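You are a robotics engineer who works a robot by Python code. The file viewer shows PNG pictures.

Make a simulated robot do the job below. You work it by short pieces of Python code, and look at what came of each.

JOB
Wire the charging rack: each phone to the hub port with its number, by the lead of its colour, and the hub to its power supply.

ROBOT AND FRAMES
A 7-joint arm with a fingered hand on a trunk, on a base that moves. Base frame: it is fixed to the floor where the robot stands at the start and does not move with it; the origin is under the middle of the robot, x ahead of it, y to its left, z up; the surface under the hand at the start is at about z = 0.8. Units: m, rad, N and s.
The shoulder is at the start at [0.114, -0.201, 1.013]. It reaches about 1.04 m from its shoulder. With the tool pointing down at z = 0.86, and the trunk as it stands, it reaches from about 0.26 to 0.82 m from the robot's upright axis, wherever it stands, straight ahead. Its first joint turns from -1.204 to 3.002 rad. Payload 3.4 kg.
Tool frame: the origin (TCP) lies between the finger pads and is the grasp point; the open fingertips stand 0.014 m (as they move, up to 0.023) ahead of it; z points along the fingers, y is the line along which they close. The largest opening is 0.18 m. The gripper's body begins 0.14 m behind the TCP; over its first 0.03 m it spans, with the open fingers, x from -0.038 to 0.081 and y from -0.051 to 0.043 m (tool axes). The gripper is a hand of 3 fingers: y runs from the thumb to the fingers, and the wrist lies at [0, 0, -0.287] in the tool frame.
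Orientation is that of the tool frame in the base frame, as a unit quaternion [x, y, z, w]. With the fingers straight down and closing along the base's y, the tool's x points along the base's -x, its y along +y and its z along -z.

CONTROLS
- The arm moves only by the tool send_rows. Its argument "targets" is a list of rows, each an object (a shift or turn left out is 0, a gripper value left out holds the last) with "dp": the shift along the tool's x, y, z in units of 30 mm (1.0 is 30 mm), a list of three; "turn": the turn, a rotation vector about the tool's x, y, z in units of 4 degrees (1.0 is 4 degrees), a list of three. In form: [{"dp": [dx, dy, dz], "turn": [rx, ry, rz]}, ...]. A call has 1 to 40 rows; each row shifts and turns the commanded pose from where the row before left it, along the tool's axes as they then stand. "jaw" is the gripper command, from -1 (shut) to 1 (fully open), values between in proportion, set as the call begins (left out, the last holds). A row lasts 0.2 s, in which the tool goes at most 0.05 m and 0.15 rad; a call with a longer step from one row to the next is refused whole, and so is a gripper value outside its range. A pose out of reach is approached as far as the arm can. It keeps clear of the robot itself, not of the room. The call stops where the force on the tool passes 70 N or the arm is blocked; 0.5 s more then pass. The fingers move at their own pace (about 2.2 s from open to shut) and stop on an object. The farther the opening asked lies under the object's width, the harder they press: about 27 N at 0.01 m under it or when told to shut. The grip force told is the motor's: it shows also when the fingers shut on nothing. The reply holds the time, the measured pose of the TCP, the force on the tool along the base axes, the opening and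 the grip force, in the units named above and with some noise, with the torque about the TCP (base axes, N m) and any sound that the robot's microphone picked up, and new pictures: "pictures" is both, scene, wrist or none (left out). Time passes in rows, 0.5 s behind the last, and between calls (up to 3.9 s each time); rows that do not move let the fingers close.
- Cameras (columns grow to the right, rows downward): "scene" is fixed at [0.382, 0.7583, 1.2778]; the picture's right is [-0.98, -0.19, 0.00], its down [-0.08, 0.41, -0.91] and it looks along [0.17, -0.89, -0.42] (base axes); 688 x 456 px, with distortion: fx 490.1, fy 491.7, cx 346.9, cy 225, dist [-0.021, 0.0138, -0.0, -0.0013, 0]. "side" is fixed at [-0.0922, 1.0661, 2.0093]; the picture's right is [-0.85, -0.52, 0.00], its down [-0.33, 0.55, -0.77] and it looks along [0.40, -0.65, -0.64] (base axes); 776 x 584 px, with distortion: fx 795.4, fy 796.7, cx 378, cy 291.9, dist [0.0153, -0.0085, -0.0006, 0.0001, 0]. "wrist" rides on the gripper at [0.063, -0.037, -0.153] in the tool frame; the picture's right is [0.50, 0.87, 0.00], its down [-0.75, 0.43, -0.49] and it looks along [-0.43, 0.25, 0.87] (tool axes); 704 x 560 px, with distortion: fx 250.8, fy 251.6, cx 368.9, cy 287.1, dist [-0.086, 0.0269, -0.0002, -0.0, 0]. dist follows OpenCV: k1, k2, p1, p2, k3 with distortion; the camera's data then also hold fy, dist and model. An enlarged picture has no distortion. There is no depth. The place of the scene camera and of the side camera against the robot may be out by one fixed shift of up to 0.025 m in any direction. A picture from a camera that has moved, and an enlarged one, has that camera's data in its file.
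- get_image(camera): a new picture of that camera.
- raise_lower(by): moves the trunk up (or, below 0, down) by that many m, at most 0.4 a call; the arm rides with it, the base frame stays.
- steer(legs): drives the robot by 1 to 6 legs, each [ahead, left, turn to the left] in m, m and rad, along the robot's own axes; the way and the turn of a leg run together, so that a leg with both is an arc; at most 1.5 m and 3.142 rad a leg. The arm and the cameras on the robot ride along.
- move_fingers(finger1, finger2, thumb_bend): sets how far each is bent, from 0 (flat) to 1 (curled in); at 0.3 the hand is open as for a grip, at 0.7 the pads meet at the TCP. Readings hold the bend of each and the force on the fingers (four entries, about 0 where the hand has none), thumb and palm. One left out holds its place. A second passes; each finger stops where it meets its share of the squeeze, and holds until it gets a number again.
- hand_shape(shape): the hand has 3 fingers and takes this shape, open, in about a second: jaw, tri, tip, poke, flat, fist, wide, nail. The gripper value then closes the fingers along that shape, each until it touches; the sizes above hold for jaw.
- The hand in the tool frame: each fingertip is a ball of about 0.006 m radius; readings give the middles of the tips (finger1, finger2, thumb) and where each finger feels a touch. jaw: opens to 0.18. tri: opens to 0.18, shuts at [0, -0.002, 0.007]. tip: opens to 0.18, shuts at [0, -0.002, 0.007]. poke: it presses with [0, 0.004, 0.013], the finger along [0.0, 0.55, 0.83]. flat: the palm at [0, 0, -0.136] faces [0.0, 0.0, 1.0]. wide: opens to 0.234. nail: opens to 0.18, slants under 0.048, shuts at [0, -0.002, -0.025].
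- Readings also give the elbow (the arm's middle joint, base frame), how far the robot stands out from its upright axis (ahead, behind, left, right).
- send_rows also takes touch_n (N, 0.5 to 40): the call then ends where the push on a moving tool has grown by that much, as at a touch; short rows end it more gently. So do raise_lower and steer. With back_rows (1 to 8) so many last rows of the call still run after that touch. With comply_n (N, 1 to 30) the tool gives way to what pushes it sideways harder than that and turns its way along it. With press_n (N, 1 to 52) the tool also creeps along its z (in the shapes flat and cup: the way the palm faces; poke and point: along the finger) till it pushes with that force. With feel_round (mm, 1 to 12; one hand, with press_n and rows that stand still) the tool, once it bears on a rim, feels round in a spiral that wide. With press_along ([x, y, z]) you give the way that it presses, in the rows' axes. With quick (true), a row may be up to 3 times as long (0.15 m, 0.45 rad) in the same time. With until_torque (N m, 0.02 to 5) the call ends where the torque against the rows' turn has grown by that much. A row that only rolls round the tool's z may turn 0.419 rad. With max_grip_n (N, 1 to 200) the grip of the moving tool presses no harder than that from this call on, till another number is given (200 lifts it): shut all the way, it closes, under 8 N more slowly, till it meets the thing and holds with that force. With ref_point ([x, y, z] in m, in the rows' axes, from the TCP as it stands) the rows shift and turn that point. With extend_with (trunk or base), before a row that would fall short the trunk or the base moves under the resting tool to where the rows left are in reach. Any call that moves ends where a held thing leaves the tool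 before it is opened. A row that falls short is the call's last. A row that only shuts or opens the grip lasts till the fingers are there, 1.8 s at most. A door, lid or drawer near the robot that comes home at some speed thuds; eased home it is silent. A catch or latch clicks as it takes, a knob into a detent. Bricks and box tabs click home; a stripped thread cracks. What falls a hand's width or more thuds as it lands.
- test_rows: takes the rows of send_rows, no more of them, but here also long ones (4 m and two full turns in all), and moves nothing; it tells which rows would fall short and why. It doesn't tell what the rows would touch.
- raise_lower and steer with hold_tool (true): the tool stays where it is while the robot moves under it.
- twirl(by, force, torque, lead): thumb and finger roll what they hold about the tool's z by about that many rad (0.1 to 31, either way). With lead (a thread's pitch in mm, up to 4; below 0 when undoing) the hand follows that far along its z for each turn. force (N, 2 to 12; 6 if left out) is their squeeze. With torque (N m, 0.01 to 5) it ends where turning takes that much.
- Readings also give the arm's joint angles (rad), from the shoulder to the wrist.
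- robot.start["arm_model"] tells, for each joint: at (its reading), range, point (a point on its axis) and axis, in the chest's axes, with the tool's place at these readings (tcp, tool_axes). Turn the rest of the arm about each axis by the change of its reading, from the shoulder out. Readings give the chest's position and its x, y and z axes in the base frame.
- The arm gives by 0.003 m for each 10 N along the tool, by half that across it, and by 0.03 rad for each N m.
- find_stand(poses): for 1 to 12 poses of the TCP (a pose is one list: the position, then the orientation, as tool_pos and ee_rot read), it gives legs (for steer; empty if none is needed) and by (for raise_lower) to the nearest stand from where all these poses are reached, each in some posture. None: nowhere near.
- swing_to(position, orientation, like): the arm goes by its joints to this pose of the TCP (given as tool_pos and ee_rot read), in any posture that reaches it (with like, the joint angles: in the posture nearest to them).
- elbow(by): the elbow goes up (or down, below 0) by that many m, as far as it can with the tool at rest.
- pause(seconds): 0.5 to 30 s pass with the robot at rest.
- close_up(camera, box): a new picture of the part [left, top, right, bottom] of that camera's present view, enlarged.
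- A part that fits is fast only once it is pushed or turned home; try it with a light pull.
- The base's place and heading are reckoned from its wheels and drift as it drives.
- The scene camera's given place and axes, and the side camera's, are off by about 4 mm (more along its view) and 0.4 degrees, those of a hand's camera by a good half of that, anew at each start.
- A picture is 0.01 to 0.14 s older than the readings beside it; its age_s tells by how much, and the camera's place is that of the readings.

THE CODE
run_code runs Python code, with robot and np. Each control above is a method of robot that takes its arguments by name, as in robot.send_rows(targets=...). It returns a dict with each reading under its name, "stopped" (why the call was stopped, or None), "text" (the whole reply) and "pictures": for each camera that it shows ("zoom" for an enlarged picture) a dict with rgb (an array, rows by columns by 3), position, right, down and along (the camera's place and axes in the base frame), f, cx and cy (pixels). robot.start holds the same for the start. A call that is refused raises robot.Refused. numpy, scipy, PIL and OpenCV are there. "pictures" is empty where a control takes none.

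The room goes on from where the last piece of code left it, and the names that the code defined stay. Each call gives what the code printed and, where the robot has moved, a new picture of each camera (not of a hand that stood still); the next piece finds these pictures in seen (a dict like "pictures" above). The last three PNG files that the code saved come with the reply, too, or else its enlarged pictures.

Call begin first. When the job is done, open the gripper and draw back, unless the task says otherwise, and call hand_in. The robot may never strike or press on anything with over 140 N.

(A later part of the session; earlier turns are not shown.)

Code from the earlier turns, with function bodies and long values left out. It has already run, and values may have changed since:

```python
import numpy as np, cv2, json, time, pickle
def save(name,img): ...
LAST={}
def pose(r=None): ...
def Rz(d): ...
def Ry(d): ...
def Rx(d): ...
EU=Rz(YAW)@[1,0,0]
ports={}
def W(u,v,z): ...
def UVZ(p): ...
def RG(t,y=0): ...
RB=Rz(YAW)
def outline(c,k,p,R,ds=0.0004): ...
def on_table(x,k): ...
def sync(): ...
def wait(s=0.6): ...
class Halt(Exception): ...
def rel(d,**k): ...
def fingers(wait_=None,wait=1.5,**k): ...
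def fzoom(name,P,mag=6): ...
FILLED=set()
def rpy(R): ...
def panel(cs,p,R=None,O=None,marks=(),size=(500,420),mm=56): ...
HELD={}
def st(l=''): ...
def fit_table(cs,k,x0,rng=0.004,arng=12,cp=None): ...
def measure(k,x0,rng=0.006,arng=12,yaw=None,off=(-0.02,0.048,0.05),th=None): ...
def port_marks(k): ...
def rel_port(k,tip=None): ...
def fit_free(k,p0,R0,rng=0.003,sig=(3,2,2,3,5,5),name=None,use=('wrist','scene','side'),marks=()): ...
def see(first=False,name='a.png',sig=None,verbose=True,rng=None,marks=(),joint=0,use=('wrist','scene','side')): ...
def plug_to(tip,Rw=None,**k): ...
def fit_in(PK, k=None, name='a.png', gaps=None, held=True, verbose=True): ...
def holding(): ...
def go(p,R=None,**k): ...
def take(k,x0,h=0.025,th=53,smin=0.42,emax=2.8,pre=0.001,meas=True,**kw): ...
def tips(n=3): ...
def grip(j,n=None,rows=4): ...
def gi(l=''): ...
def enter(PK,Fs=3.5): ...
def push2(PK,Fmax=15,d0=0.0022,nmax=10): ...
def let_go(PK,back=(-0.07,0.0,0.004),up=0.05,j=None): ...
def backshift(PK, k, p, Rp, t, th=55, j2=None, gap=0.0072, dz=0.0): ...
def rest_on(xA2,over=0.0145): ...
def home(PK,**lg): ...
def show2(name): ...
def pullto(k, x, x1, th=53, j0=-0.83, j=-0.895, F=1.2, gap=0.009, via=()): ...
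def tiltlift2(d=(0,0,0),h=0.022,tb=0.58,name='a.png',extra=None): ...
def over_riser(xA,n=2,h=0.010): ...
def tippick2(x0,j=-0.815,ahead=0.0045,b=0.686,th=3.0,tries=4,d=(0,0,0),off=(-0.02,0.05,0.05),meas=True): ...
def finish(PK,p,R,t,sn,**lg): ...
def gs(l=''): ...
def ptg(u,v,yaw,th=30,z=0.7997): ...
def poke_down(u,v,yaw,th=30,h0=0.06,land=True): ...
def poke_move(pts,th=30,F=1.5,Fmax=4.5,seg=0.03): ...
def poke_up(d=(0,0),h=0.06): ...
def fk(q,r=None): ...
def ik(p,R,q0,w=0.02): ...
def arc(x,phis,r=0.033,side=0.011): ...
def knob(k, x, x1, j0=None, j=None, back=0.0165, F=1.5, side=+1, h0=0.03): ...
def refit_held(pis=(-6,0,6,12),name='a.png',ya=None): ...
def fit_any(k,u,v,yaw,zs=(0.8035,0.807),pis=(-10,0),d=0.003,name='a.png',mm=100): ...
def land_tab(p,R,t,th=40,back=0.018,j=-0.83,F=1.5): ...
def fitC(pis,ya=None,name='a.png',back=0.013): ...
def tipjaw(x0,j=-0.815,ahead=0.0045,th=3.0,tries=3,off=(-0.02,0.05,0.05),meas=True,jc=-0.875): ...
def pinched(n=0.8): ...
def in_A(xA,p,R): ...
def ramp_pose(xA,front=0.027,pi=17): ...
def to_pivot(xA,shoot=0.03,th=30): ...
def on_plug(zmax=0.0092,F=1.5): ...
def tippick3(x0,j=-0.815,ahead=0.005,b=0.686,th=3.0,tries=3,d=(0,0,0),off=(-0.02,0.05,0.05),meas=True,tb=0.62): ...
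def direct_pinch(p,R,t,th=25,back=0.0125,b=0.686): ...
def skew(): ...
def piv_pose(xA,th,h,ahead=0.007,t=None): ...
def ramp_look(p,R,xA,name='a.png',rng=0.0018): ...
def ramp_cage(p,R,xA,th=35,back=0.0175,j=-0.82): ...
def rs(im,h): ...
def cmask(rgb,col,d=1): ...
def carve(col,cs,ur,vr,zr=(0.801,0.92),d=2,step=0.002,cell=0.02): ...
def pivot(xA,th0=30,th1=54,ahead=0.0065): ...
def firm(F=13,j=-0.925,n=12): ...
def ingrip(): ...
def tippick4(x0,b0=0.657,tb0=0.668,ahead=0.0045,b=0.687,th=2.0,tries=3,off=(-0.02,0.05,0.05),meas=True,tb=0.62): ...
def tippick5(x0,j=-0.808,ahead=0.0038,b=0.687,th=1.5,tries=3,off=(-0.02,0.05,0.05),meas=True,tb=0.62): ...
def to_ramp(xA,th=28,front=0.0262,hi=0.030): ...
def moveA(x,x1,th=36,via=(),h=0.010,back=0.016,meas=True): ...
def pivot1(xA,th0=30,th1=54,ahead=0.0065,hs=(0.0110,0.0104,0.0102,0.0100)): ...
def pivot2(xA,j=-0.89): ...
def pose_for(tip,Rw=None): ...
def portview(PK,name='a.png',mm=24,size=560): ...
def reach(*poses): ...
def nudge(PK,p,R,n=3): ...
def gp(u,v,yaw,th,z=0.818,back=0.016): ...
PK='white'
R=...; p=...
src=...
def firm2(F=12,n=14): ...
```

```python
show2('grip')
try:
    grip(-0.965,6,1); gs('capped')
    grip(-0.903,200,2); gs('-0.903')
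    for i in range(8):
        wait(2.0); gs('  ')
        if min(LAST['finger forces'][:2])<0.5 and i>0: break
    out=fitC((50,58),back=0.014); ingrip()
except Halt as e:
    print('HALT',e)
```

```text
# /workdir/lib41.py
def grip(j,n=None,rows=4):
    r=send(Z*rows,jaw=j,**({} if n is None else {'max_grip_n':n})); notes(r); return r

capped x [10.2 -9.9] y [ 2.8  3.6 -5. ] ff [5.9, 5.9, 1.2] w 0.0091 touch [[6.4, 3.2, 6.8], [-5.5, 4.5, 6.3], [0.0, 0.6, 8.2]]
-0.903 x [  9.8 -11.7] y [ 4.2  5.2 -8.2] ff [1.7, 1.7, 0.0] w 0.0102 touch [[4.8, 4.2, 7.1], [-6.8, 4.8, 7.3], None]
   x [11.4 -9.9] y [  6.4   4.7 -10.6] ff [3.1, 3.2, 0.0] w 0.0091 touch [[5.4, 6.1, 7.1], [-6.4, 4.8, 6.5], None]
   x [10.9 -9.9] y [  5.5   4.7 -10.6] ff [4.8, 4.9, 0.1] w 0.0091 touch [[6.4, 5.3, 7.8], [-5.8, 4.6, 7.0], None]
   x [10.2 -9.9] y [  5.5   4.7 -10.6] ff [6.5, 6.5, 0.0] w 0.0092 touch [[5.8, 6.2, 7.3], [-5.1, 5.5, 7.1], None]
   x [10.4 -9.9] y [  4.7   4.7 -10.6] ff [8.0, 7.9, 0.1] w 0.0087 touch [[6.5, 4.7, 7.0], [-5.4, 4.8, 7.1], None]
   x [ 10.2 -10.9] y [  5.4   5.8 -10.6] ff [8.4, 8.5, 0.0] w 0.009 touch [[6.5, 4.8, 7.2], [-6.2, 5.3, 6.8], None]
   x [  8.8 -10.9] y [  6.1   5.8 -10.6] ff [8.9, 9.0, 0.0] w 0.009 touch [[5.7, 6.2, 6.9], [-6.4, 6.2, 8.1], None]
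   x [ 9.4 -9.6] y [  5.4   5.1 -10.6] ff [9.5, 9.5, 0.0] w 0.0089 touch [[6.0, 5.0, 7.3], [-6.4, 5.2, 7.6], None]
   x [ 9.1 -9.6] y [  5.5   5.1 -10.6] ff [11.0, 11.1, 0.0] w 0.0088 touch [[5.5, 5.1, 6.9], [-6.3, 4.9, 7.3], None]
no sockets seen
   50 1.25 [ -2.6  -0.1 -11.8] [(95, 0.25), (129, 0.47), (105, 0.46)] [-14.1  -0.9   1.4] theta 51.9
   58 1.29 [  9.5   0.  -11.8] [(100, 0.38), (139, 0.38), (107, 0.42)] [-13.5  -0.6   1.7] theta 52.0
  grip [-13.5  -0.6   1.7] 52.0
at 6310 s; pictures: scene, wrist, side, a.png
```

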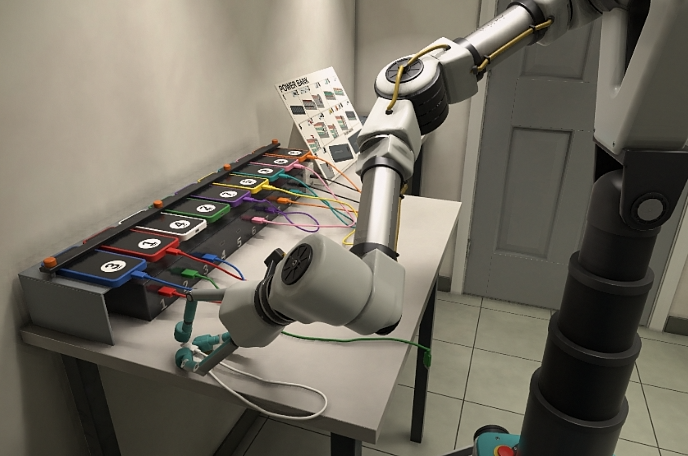

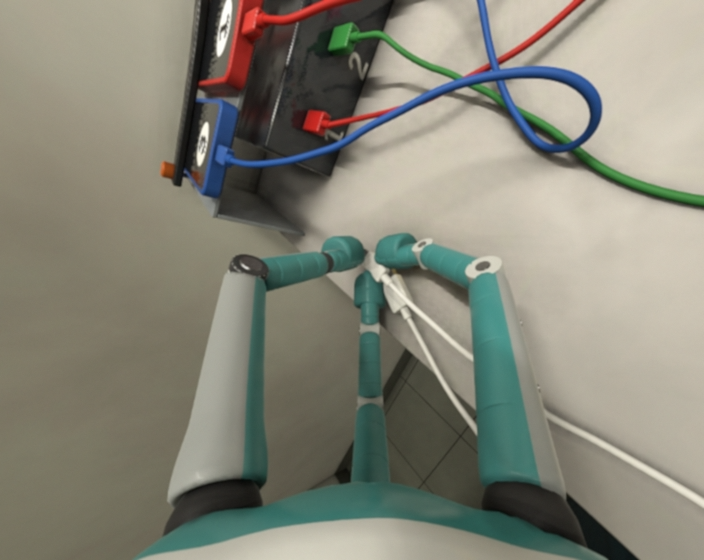

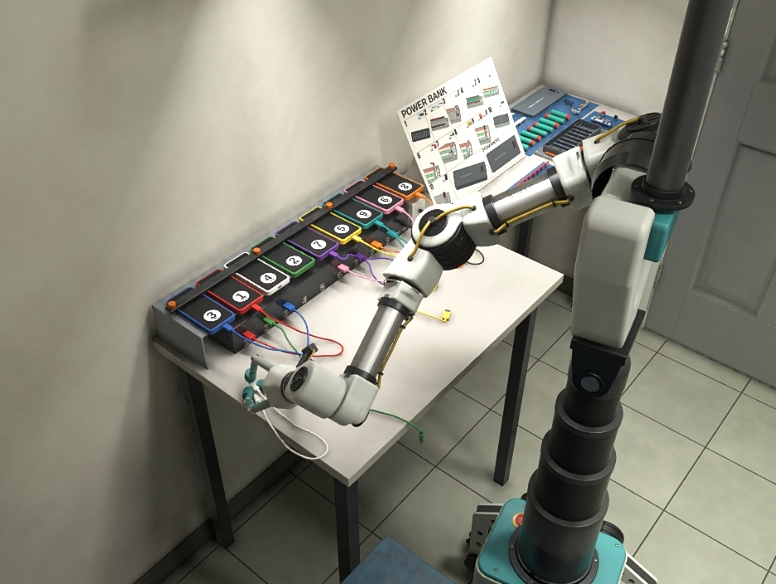

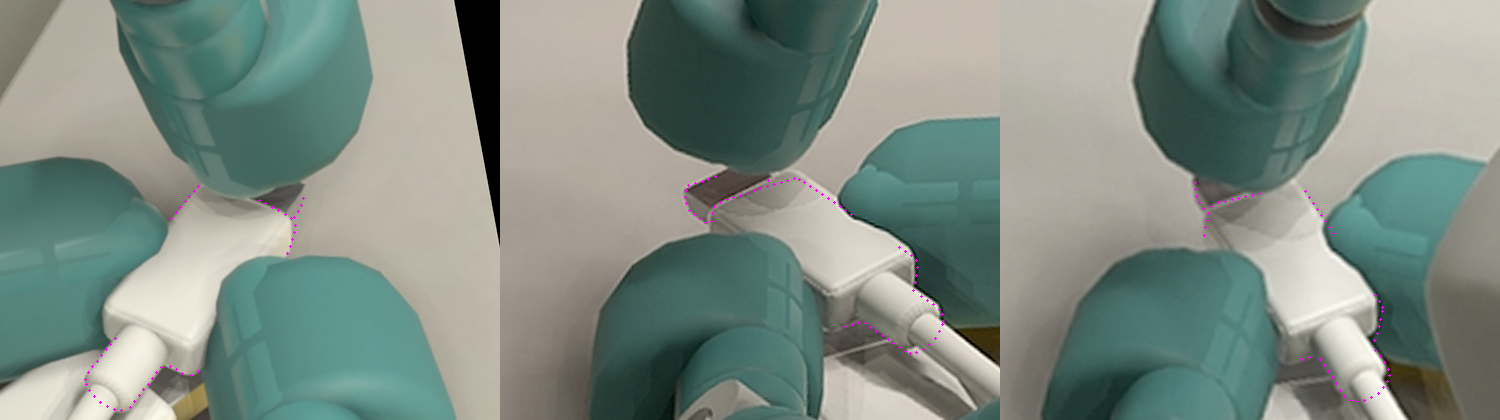

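```python
HELD['R']=pose()[1].T@RB@Rz(-11.5)@Ry(0)@Rx(1)
try:
    wait(6); gs('w')
    plug_to(W(0.66,0.345,0.86),RB@Rz(-8),step=0.005,w=0); pinched()
    plug_to(W(0.655,0.32,0.95),step=0.006,w=0); pinched()
    plug_to(W(0.68,0.20,0.96),step=0.006,w=0); pinched()
    plug_to(W(0.70,0.157,0.93),step=0.006,w=0); pinched()
    plug_to(ports[PK]-0.035*EU,step=0.006); gs('b'); pinched()
    p,R,tip=see(True,marks=[port_marks(PK)],sig=(2,2,2,6,6,5),rng=0.003); ingrip()
except Halt as e: print('HALT',e)
```

```text
w x [ 9.1 -9.6] y [  5.5   5.1 -10.6] ff [11.8, 11.8, 0.1] w 0.0087 touch [[6.0, 5.2, 7.0], [-5.7, 4.5, 6.9], None]
b x [  8.8 -10.1] y [  5.7   5.8 -10.6] ff [13.1, 13.0, 0.1] w 0.0085 touch [[5.1, 5.2, 6.5], [-5.5, 6.3, 7.4], None]
  t [1.1 0.6 0.6] 3 tip [725.1  156.45 896.6 ] rpy [-3.3 -2.  -0.7] slip [-1.1 -0.1 -0.9] [0.41, 0.55, 0.48]
  grip [-12.3  -1.    2.9] 50.1
at 6332 s; pictures: scene, wrist, side, a.png
```

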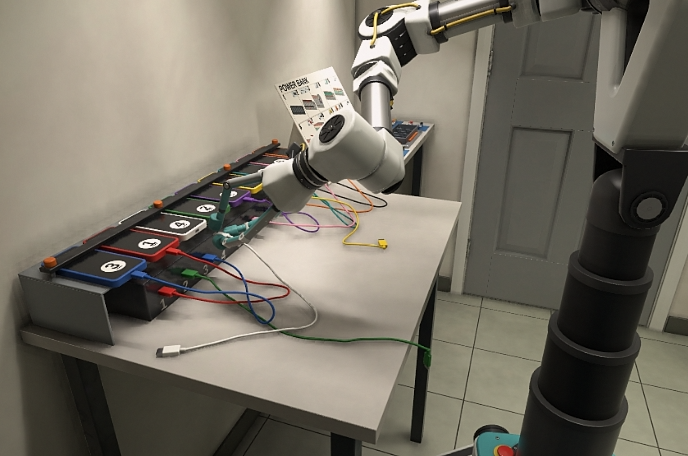

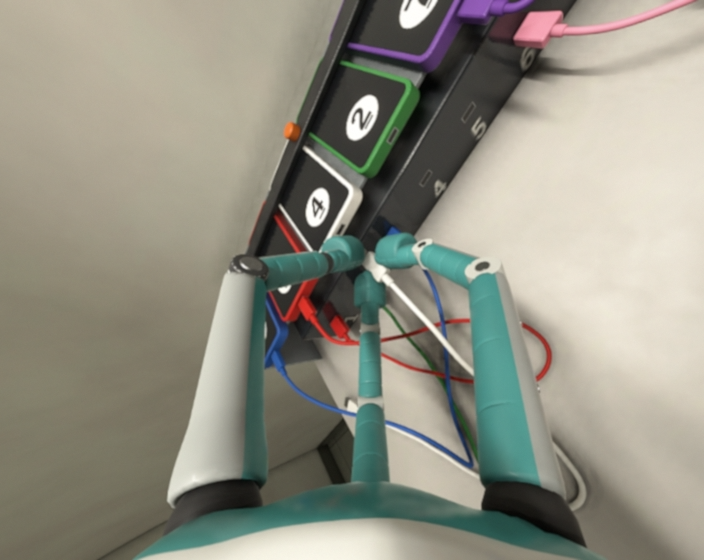

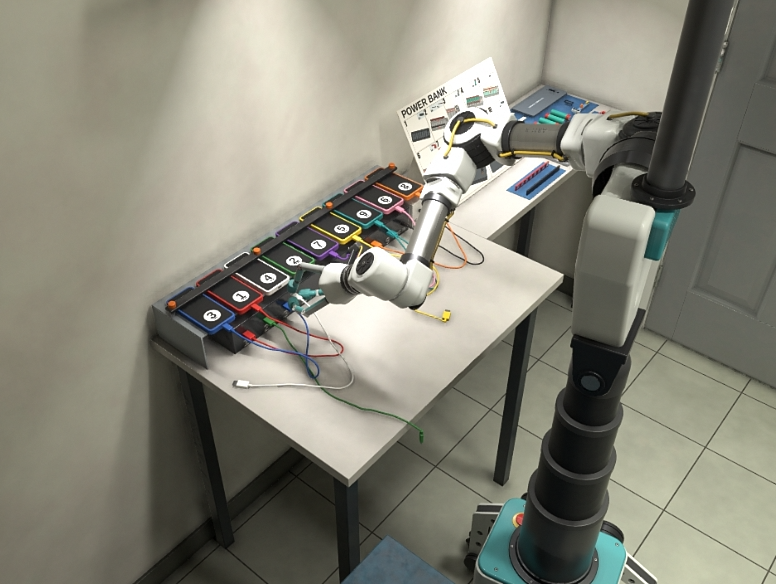

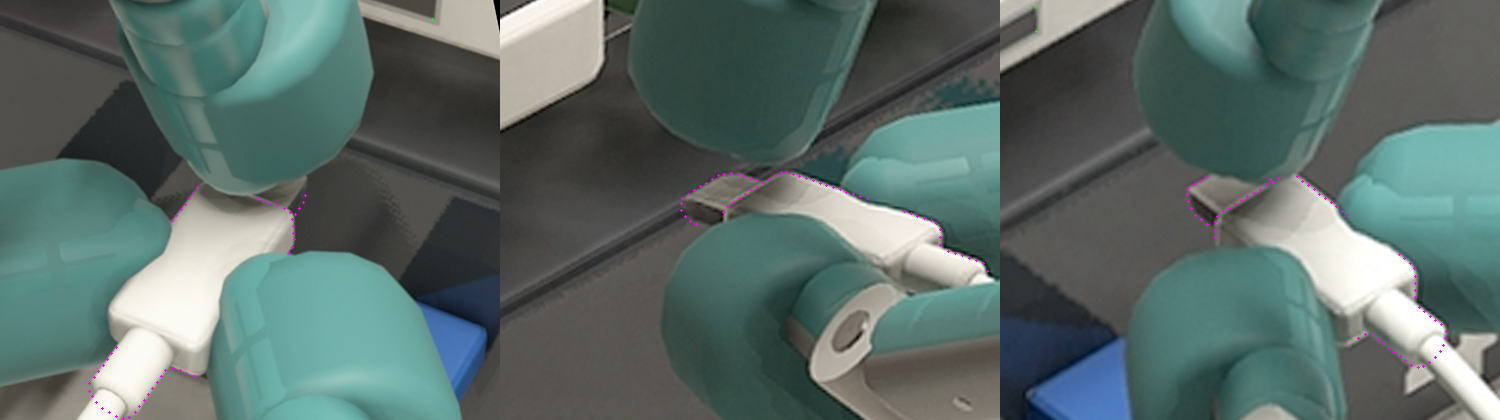

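```python
try:
    p,R,t=enter(PK,Fs=3.0); ingrip(); gs('in'); print(np.round(rel_port(PK,p),2),rpy(R))
    p,R,ok=nudge(PK,p,R,3); print(ok); gs('in')
except Halt as e: print('HALT',e)
```

```text
t [0.4 1.9 0.7] 3 tip [747.16 156.57 897.6 ] rpy [ 1.2 -1.1  0.7] slip [ 1.2 -1.4  1.5] [0.5, 0.6, 0.51]
  approach [-2.33 -1.08 -0.75] tries 3
  t [0.9 0.2 0.5] 3 tip [755.57 156.72 896.55] rpy [ 0.3  0.3 -0.6] slip [-1.4  2.4  0.2] [0.51, 0.5, 0.49]
  before [-3.27 -0.48 -0.75]
  approach [-2.4   0.12 -0.26] tries 1
  creep [(-2.3, -0.4, -0.2, 0.0), (-0.4, 0.3, 0.3, -0.4), (0.2, 1.8, -0.8, -1.8), (0.6, 1.4, -0.7, -2.1), (1.3, -0.2, -0.8, -2.4), (1.5, -0.6, -0.8, -2.7), (1.7, -0.1, -1.9, -4.1)]
  crept p [738.8 154.7 904.9] F [-4.1  0.1  0.1] b [0.68, 0.68, 0.68] ff [13.4, 13.3, 0.1] touch [[5.5, 6.5, 6.6], [-5.7, 5.8, 7.2], None]
  in white front [-5.02 -0.56 -0.86] rpy [ 2.1 -6.1 -0.5] [0.5, 0.52, 0.53] t [ 1.2  0.6 -0.1]
  grip [-11.7  -1.    1.2] 42.8
in x [  9.8 -10.2] y [  6.3   6.1 -10.6] ff [13.4, 13.3, 0.1] w 0.0088 touch [[5.5, 6.5, 6.6], [-5.7, 5.8, 7.2], None]
[-5.02 -0.56 -0.86] [ 2.1 -6.1 -0.5]
  nudged p [740.  156.6 905.9] F [-5.2 -0.6 -0.4] b [0.68, 0.68, 0.68] ff [14.1, 14.0, 0.0] touch [[6.2, 5.4, 7.3], [-5.5, 5.5, 7.8], None]
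  in white front [-4.72 -0.63 -0.33] rpy [ 1.9 -1.6  0.3] [0.56, 0.57, 0.53] t [0.6 1.4 0.3]
True
in x [10.  -9.3] y [  5.2   5.4 -10.6] ff [14.1, 14.0, 0.0] w 0.0087 touch [[6.2, 5.4, 7.3], [-5.5, 5.5, 7.8], None]
at 6349 s; pictures: scene, wrist, side, a.png
```

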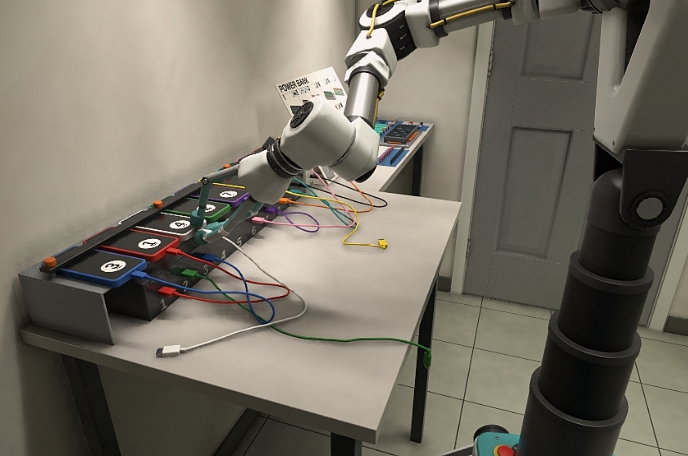

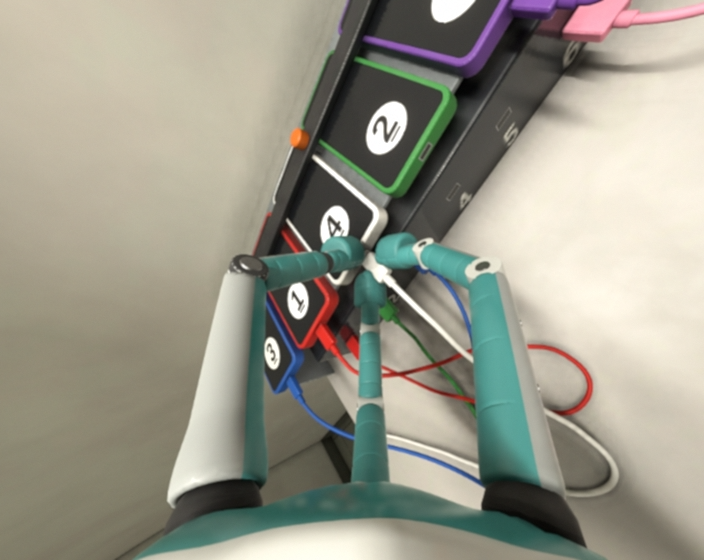

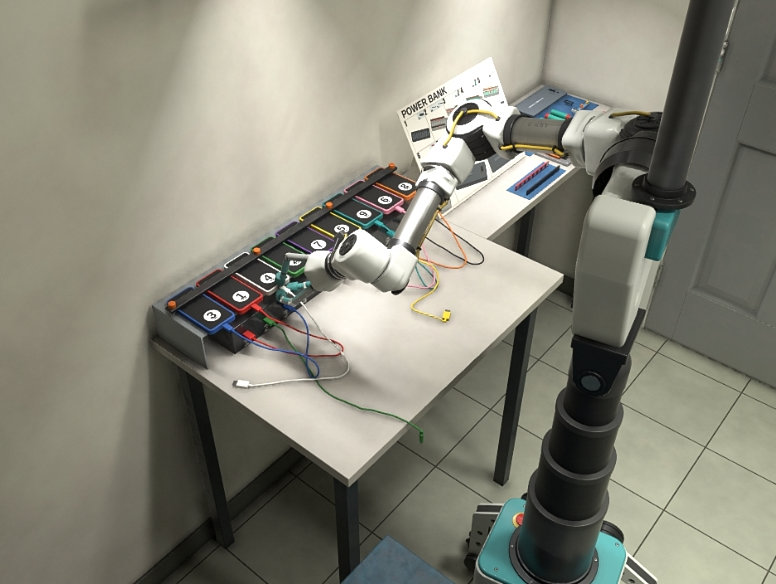

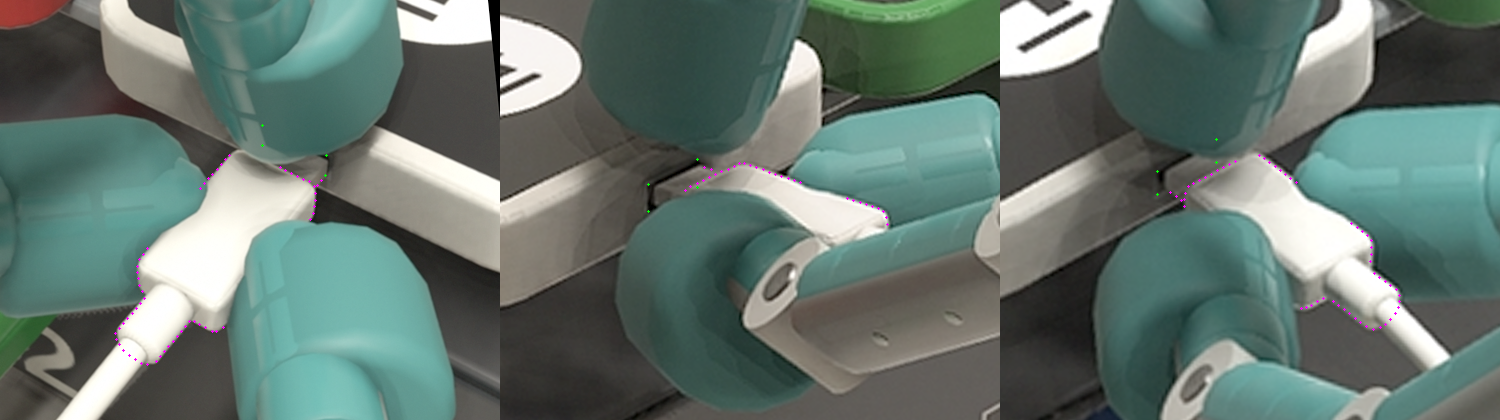

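```python
try:
    sn=push2(PK,Fmax=14); p,R,t,img=fit_in(PK); ingrip(); gs('in')
except Halt as e: print('HALT',e)
```

```text
!! heard: snap
  push [(-4.3, -8.2, 0.0), (-2.8, -8.9, 0.8), (2.0, -5.5, 0.9), (2.4, -6.7, 0.9), (3.5, -7.3, 0.8), (3.9, -10.4, 1.1)] SNAP
  end p [748.6 156.7 907.9] F [-11.2  -1.    1.6] b [0.68, 0.69, 0.69] ff [11.7, 11.9, 1.1] touch [[7.2, 5.7, 8.0], [-5.6, 4.6, 7.5], [-0.4, -7.6, 11.1]]
  in white front [-0.13 -0.02 -0.39] rpy [ 2.2 -0.6 -1.4] [0.57, 0.63, 0.6] t [0.  1.4 0.4]
  grip [-8.1  1.2  3. ] 48.1
in x [ 9.3 -8.4] y [  6.5   6.7 -11.1] ff [11.7, 11.9, 1.1] w 0.0076 touch [[7.2, 5.7, 8.0], [-5.6, 4.6, 7.5], [-0.4, -7.6, 11.1]]
at 6354 s; pictures: scene, wrist, side, a.png
```

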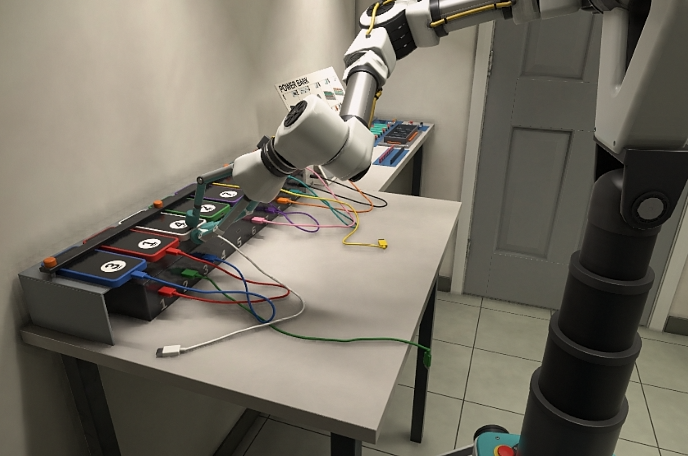

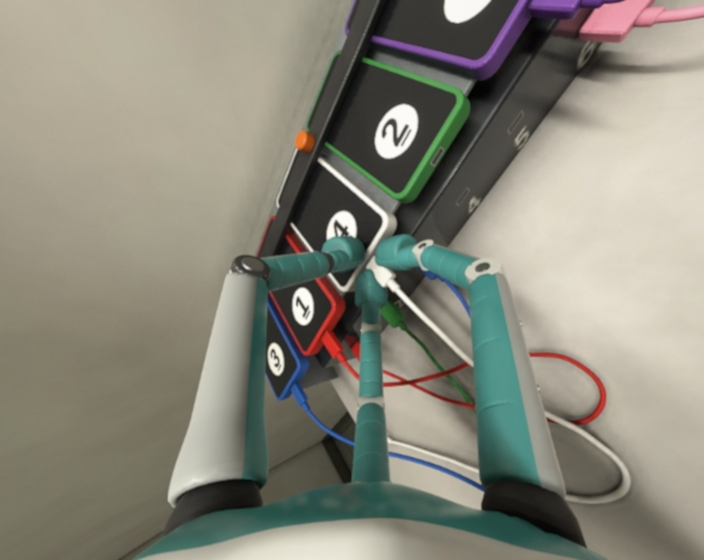

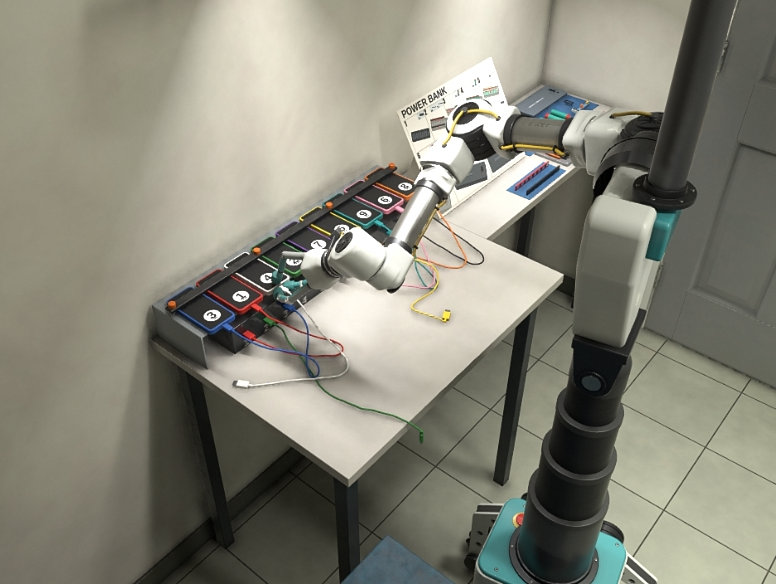

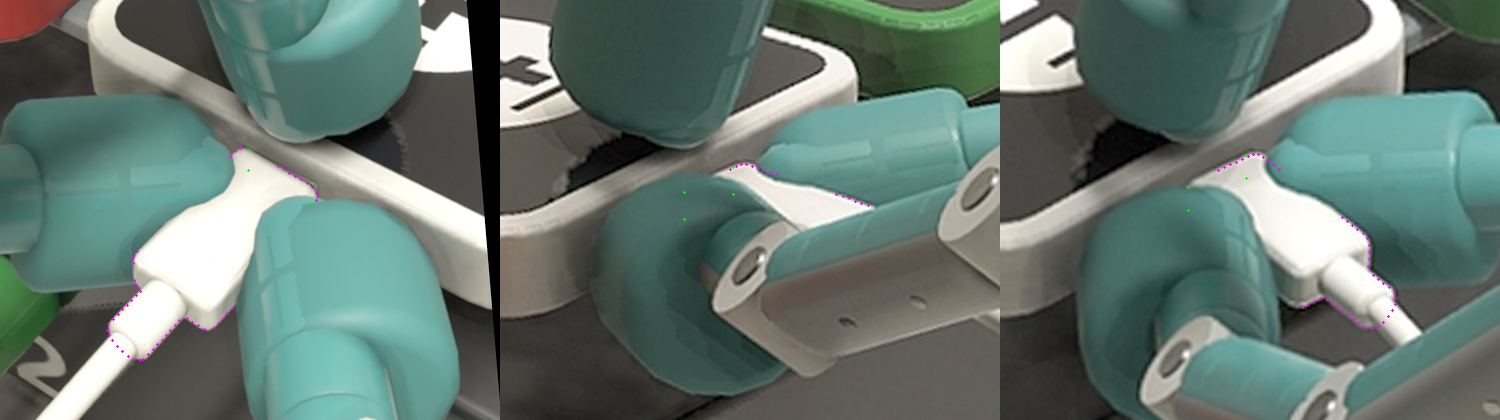

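```python
try:
    p,R,t=let_go(PK,back=(-0.05,0.01,0.02),up=0.03,j=-0.78); print(FILLED)
    g=W(0.67,0.355,0.803); cs=[fzoom('scene',g),fzoom('side',g)]
    xW,s=fit_table(cs,'A',[0.68,0.36,40],0.02,30); print(xW,s)
    pa,Ra=on_table(xW,'A')
    save('b.png',panel(cs,pa-0.01*Ra[:,0],Ra,[(outline(c,'A',pa,Ra)[0]+[0.01,0,0],) for c in cs],mm=130))
except Halt as e: print('HALT',e)
```

```text
open p [745.7 155.9 906.2] F [ 0.6  0.4 -0. ] b [0.66, 0.66, 0.65] ff [0.1, 0.0, 0.0] touch []
  in white front [-0.16 -0.23 -0.18] rpy [ 0.5 -1.2  1.7] [0.64, 0.58, 0.61] t [1.2 1.3 0.3]
  SEATED white
{'H1', 'H8', 'H6', 'H2', 'teal', 'blue', 'DCOUT', 'white', 'orange', 'H9', 'pink', 'H3', 'H7', 'red', 'purple', 'DCIN', 'yellow'}
[ 0.6909  0.3579 28.4393] 0.5042707439709002
at 6366 s; pictures: scene, wrist, side, a.png, b.png
```

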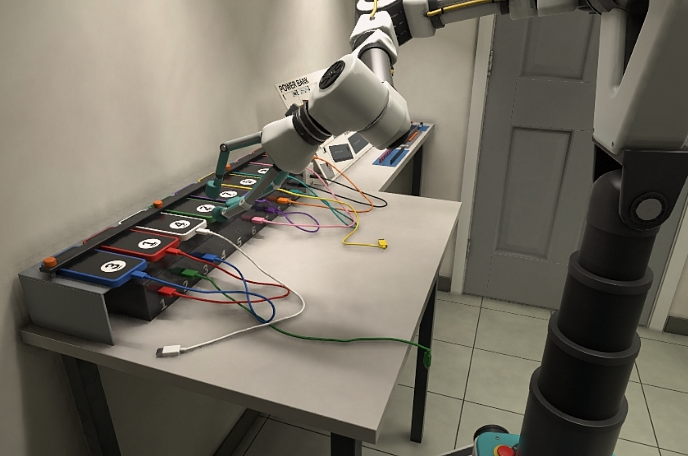

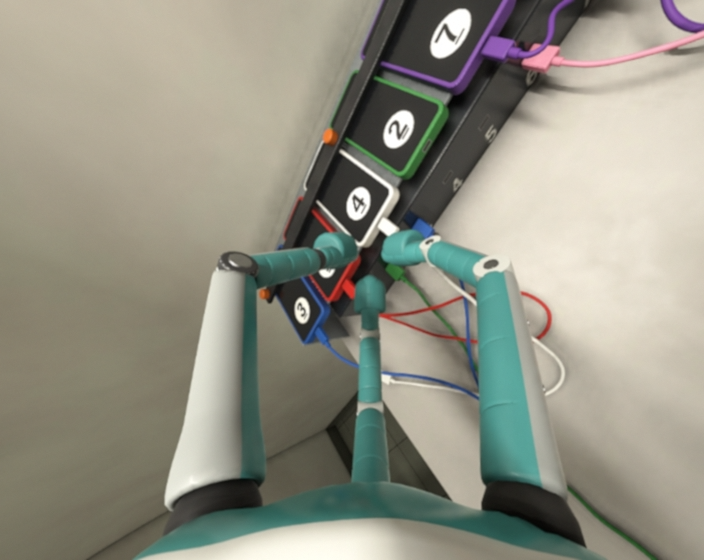

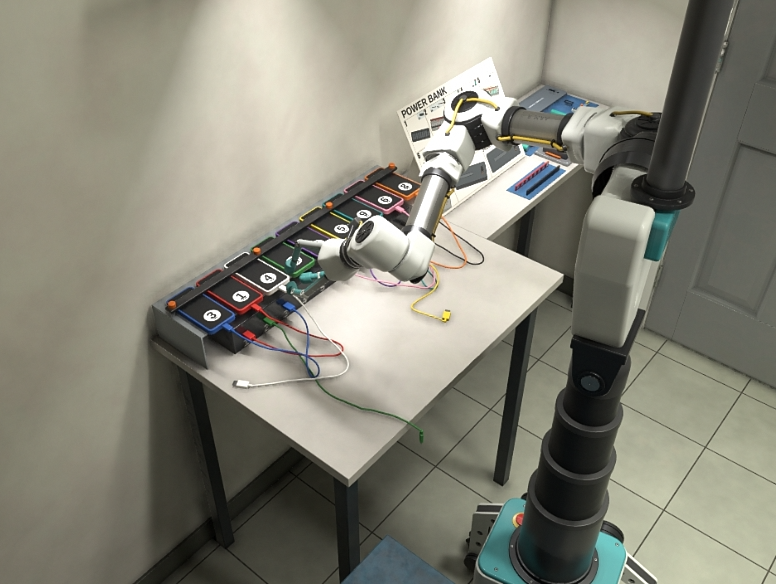

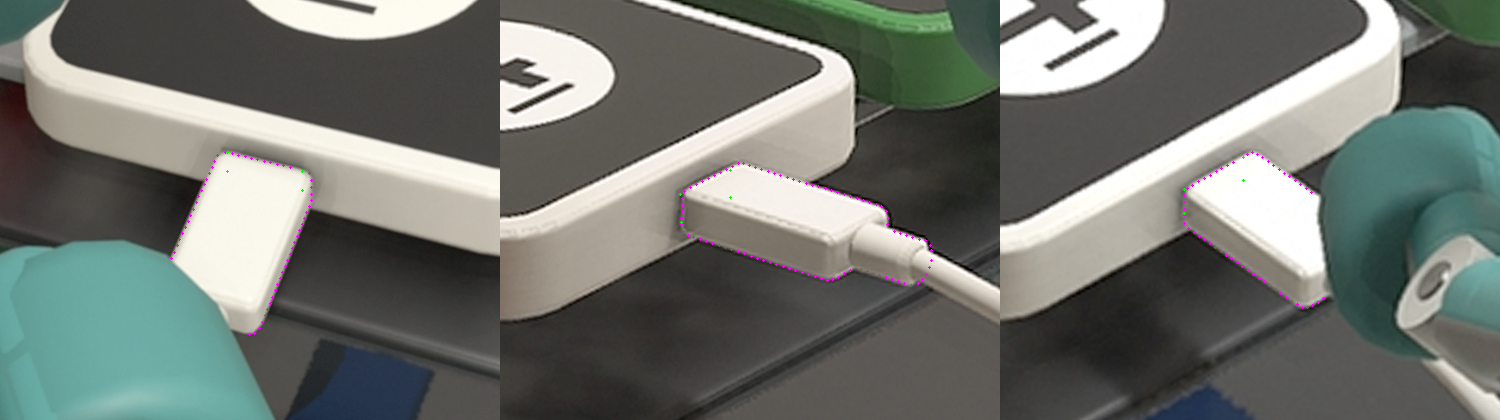

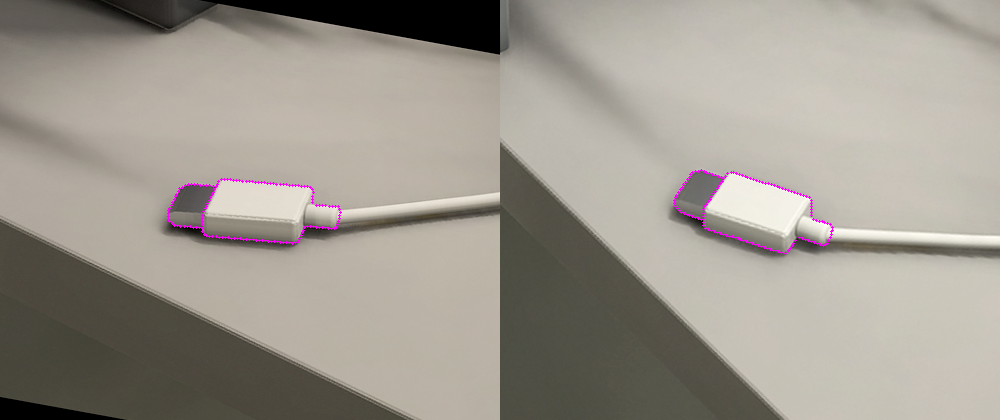

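```python
PK='H4'
r=reach((W(0.66,0.27,0.98),RG(50,15)),(W(0.65,0.385,0.90),RG(53,28)),gp(0.691,0.358,28,53,0.86),gp(0.691,0.358,28,53),gp(0.68,0.35,28,53,0.86)); print(r)
try:
    if r.startswith('every'):
        go(W(0.66,0.27,0.98),RG(50,15),step=0.015,w=0); go(W(0.65,0.385,0.92),RG(53,28),step=0.015,w=0)
        xW,s,im=measure('A',xW,th=53,off=(-0.025,0.04,0.06))
        if s>0.42:
            out=take('A',xW,back=0.016,meas=False); ingrip(); gs('held'); print(LAST['joint angles'])
except Halt as e: print('HALT',e)
```

```text
every row is in reach
fit A [689.3 357.3  28.1] 0.47
  landed [ 0.2 -0.1  0.5] x [ 14.3 -14. ] h [7.8 7.7]
  touch p [674.3 349.2 817.5] F [-0.1 -0.1  3.3] b [0.66, 0.66, 0.66] ff [2.3, 2.0, 0.0] touch [[12.5, 11.9, 9.6], [-11.7, 10.1, 12.0], None]
  sq x [ 12.4 -12.8] h [6.8 7.6] p [674.7 350.2 816.9] F [-0.3 -0.4  2.6] b [0.66, 0.66, 0.67] ff [3.2, 3.2, 0.0] touch [[10.3, 8.4, 10.7], [-8.7, 8.0, 10.8], None]
  lifted p [673.4 349.3 840.4] F [ 0.2 -0.5 -0.1] b [0.67, 0.67, 0.67] ff [6.2, 6.3, 0.0] touch [[8.0, 6.6, 7.6], [-8.5, 6.0, 8.1], None]
no sockets seen
  t [0. 0. 0.] 0 tip [697.94 362.38 827.13] rpy [ 0.3  0.7 27.6] slip [-0.2  0.3 -0.5] [0.36, 0.46, 0.5]
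  grip in plug frame [-16.4  -0.3   3.5]
  grip [-16.4  -0.3   3.5] 53.7
held x [ 12.  -12.4] y [  5.8   6.3 -13. ] ff [7.6, 7.5, 0.1] w 0.0132 touch [[7.9, 5.8, 7.0], [-7.7, 5.7, 7.7], None]
[1.23, 0.065, -2.122, 1.468, 0.126, -1.065, -1.203]
at 6390 s; pictures: scene, wrist, side, a.png
```

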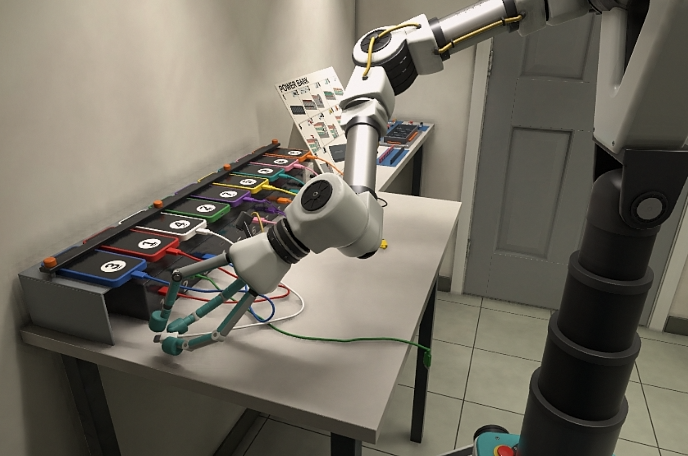

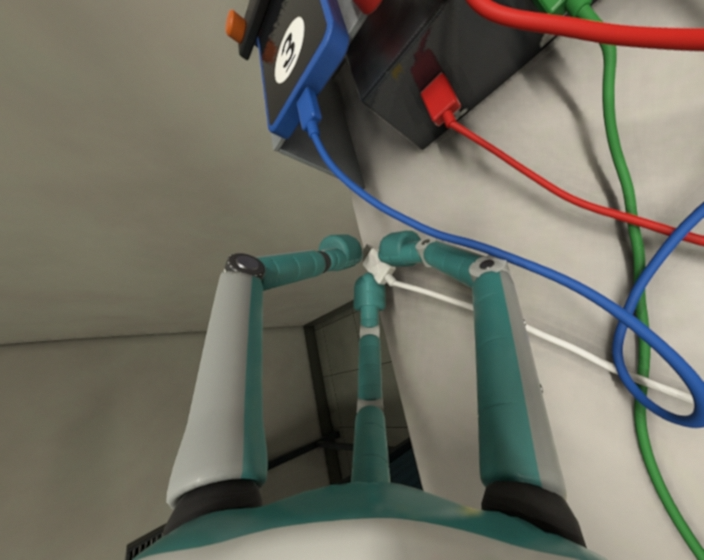

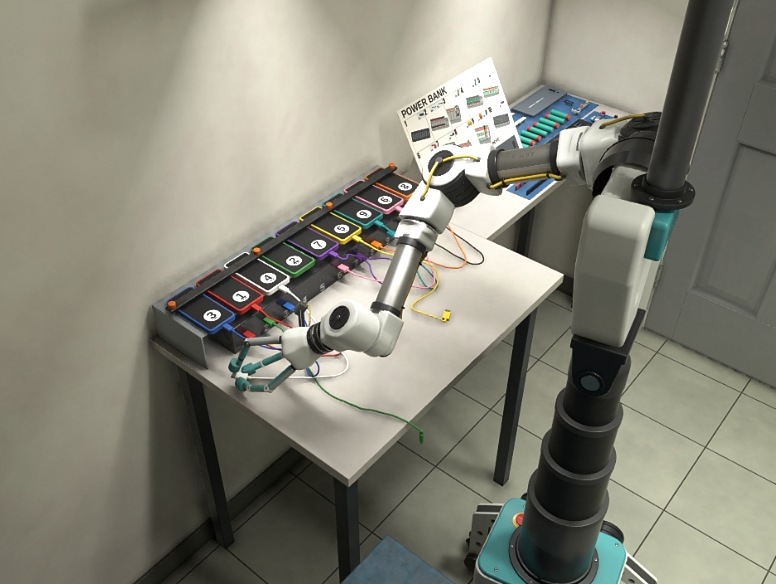

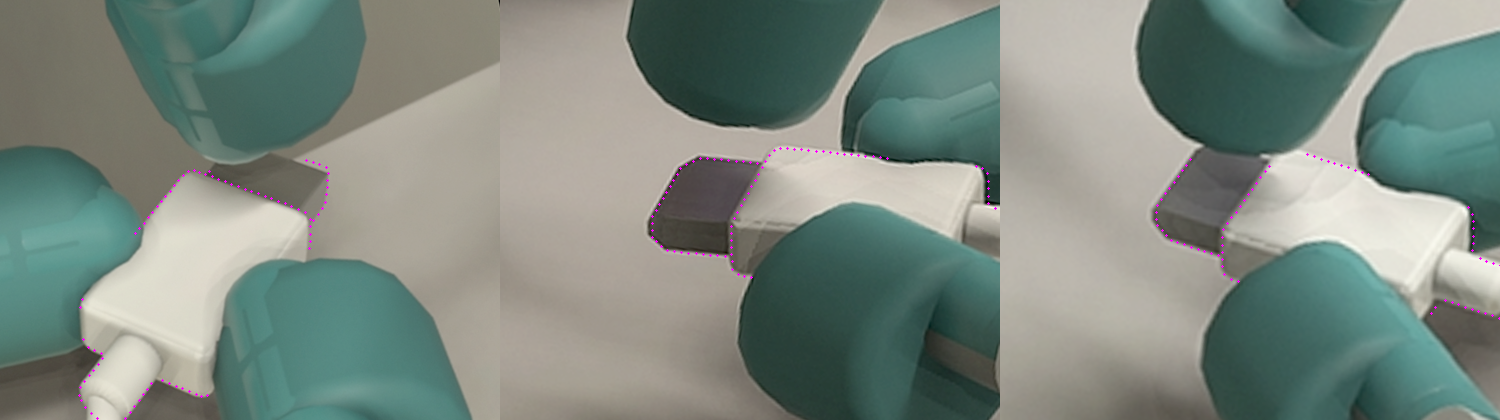

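```python
P=[pose_for(W(*x[:3]),RB@Rz(x[3])) for x in ((0.685,0.378,0.83,8),(0.62,0.37,0.84,0),(0.57,0.34,0.89,0),(0.58,0.24,0.97,0),(0.63,0.12,0.98,0),(0.67,0.08,0.91,0),(0.715,0.087,0.84,0))]
r=reach(*P); print(r)
try:
    if r.startswith('every'):
        for q in P[:3]: go(*q,step=0.005,w=0); pinched()
        wait(0.5); st('a')
except Halt as e: print('HALT',e)
save('a.png',fzoom('scene',W(0.58,0.27,0.83),2.5)['rgb'])
```

```text
every row is in reach
a p [541.9 339.2 901.9] F [ 0.2  0.1 -0.6] b [0.67, 0.67, 0.67] ff [13.4, 13.4, 0.0] touch [[8.4, 6.6, 6.5], [-7.4, 5.1, 7.5], None]
at 6401 s; pictures: scene, wrist, side, a.png
```

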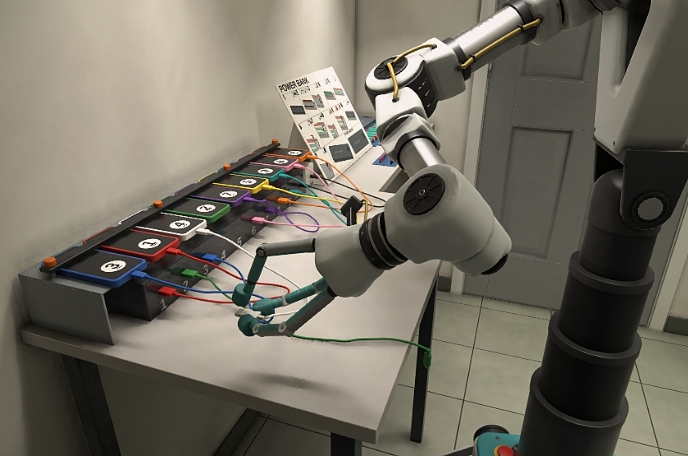

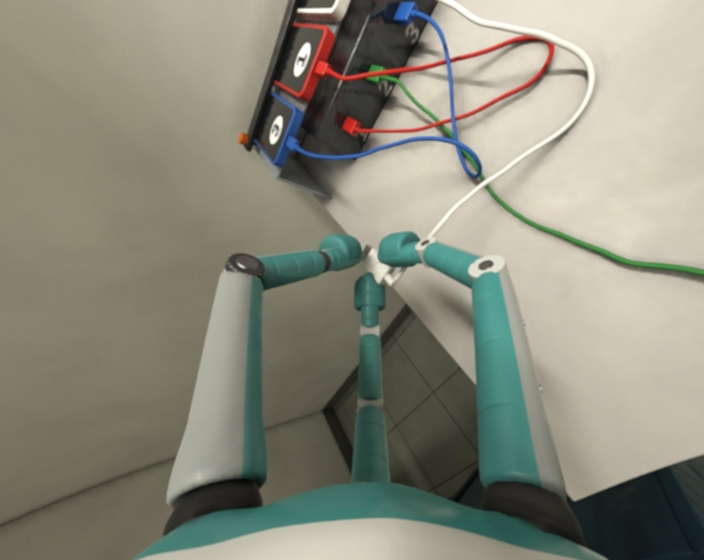

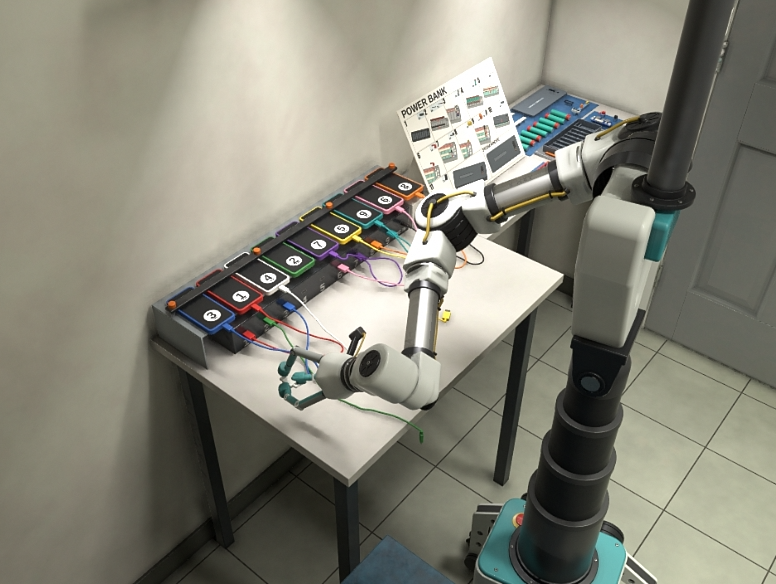

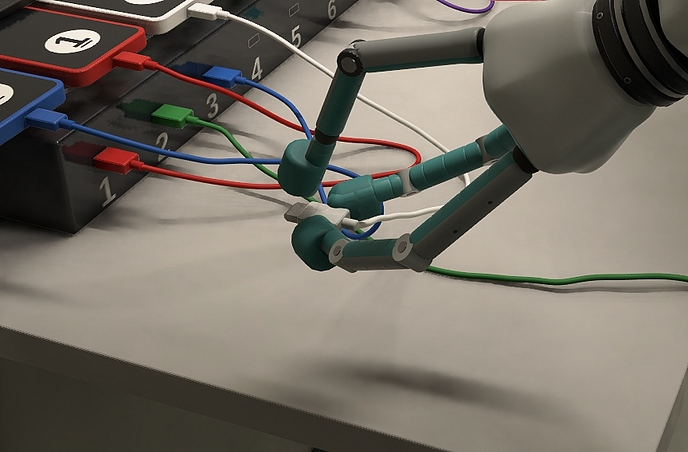

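```python
P=[pose_for(W(*x[:3]),RB@Rz(x[3])) for x in ((0.565,0.24,0.96,0),(0.58,0.12,0.96,-10),(0.64,0.07,0.91,-10),(0.69,0.08,0.86,0),(0.715,0.087,0.84,0))]
r=reach(*P); print(r)
try:
    if r.startswith('every'):
        for q in P[:4]: go(*q,step=0.006,w=0); pinched()
        wait(0.5); st('a')
except Halt as e: print('HALT',e)
save('a.png',fzoom('scene',W(0.62,0.13,0.85),2.5)['rgb'])
```

```text
every row is in reach
a p [663.2  81.5 874.5] F [0.  0.1 0.3] b [0.67, 0.67, 0.67] ff [17.1, 17.2, 0.0] touch [[9.0, 6.4, 7.0], [-8.7, 6.7, 6.9], None]
at 6418 s; pictures: scene, wrist, side, a.png
```

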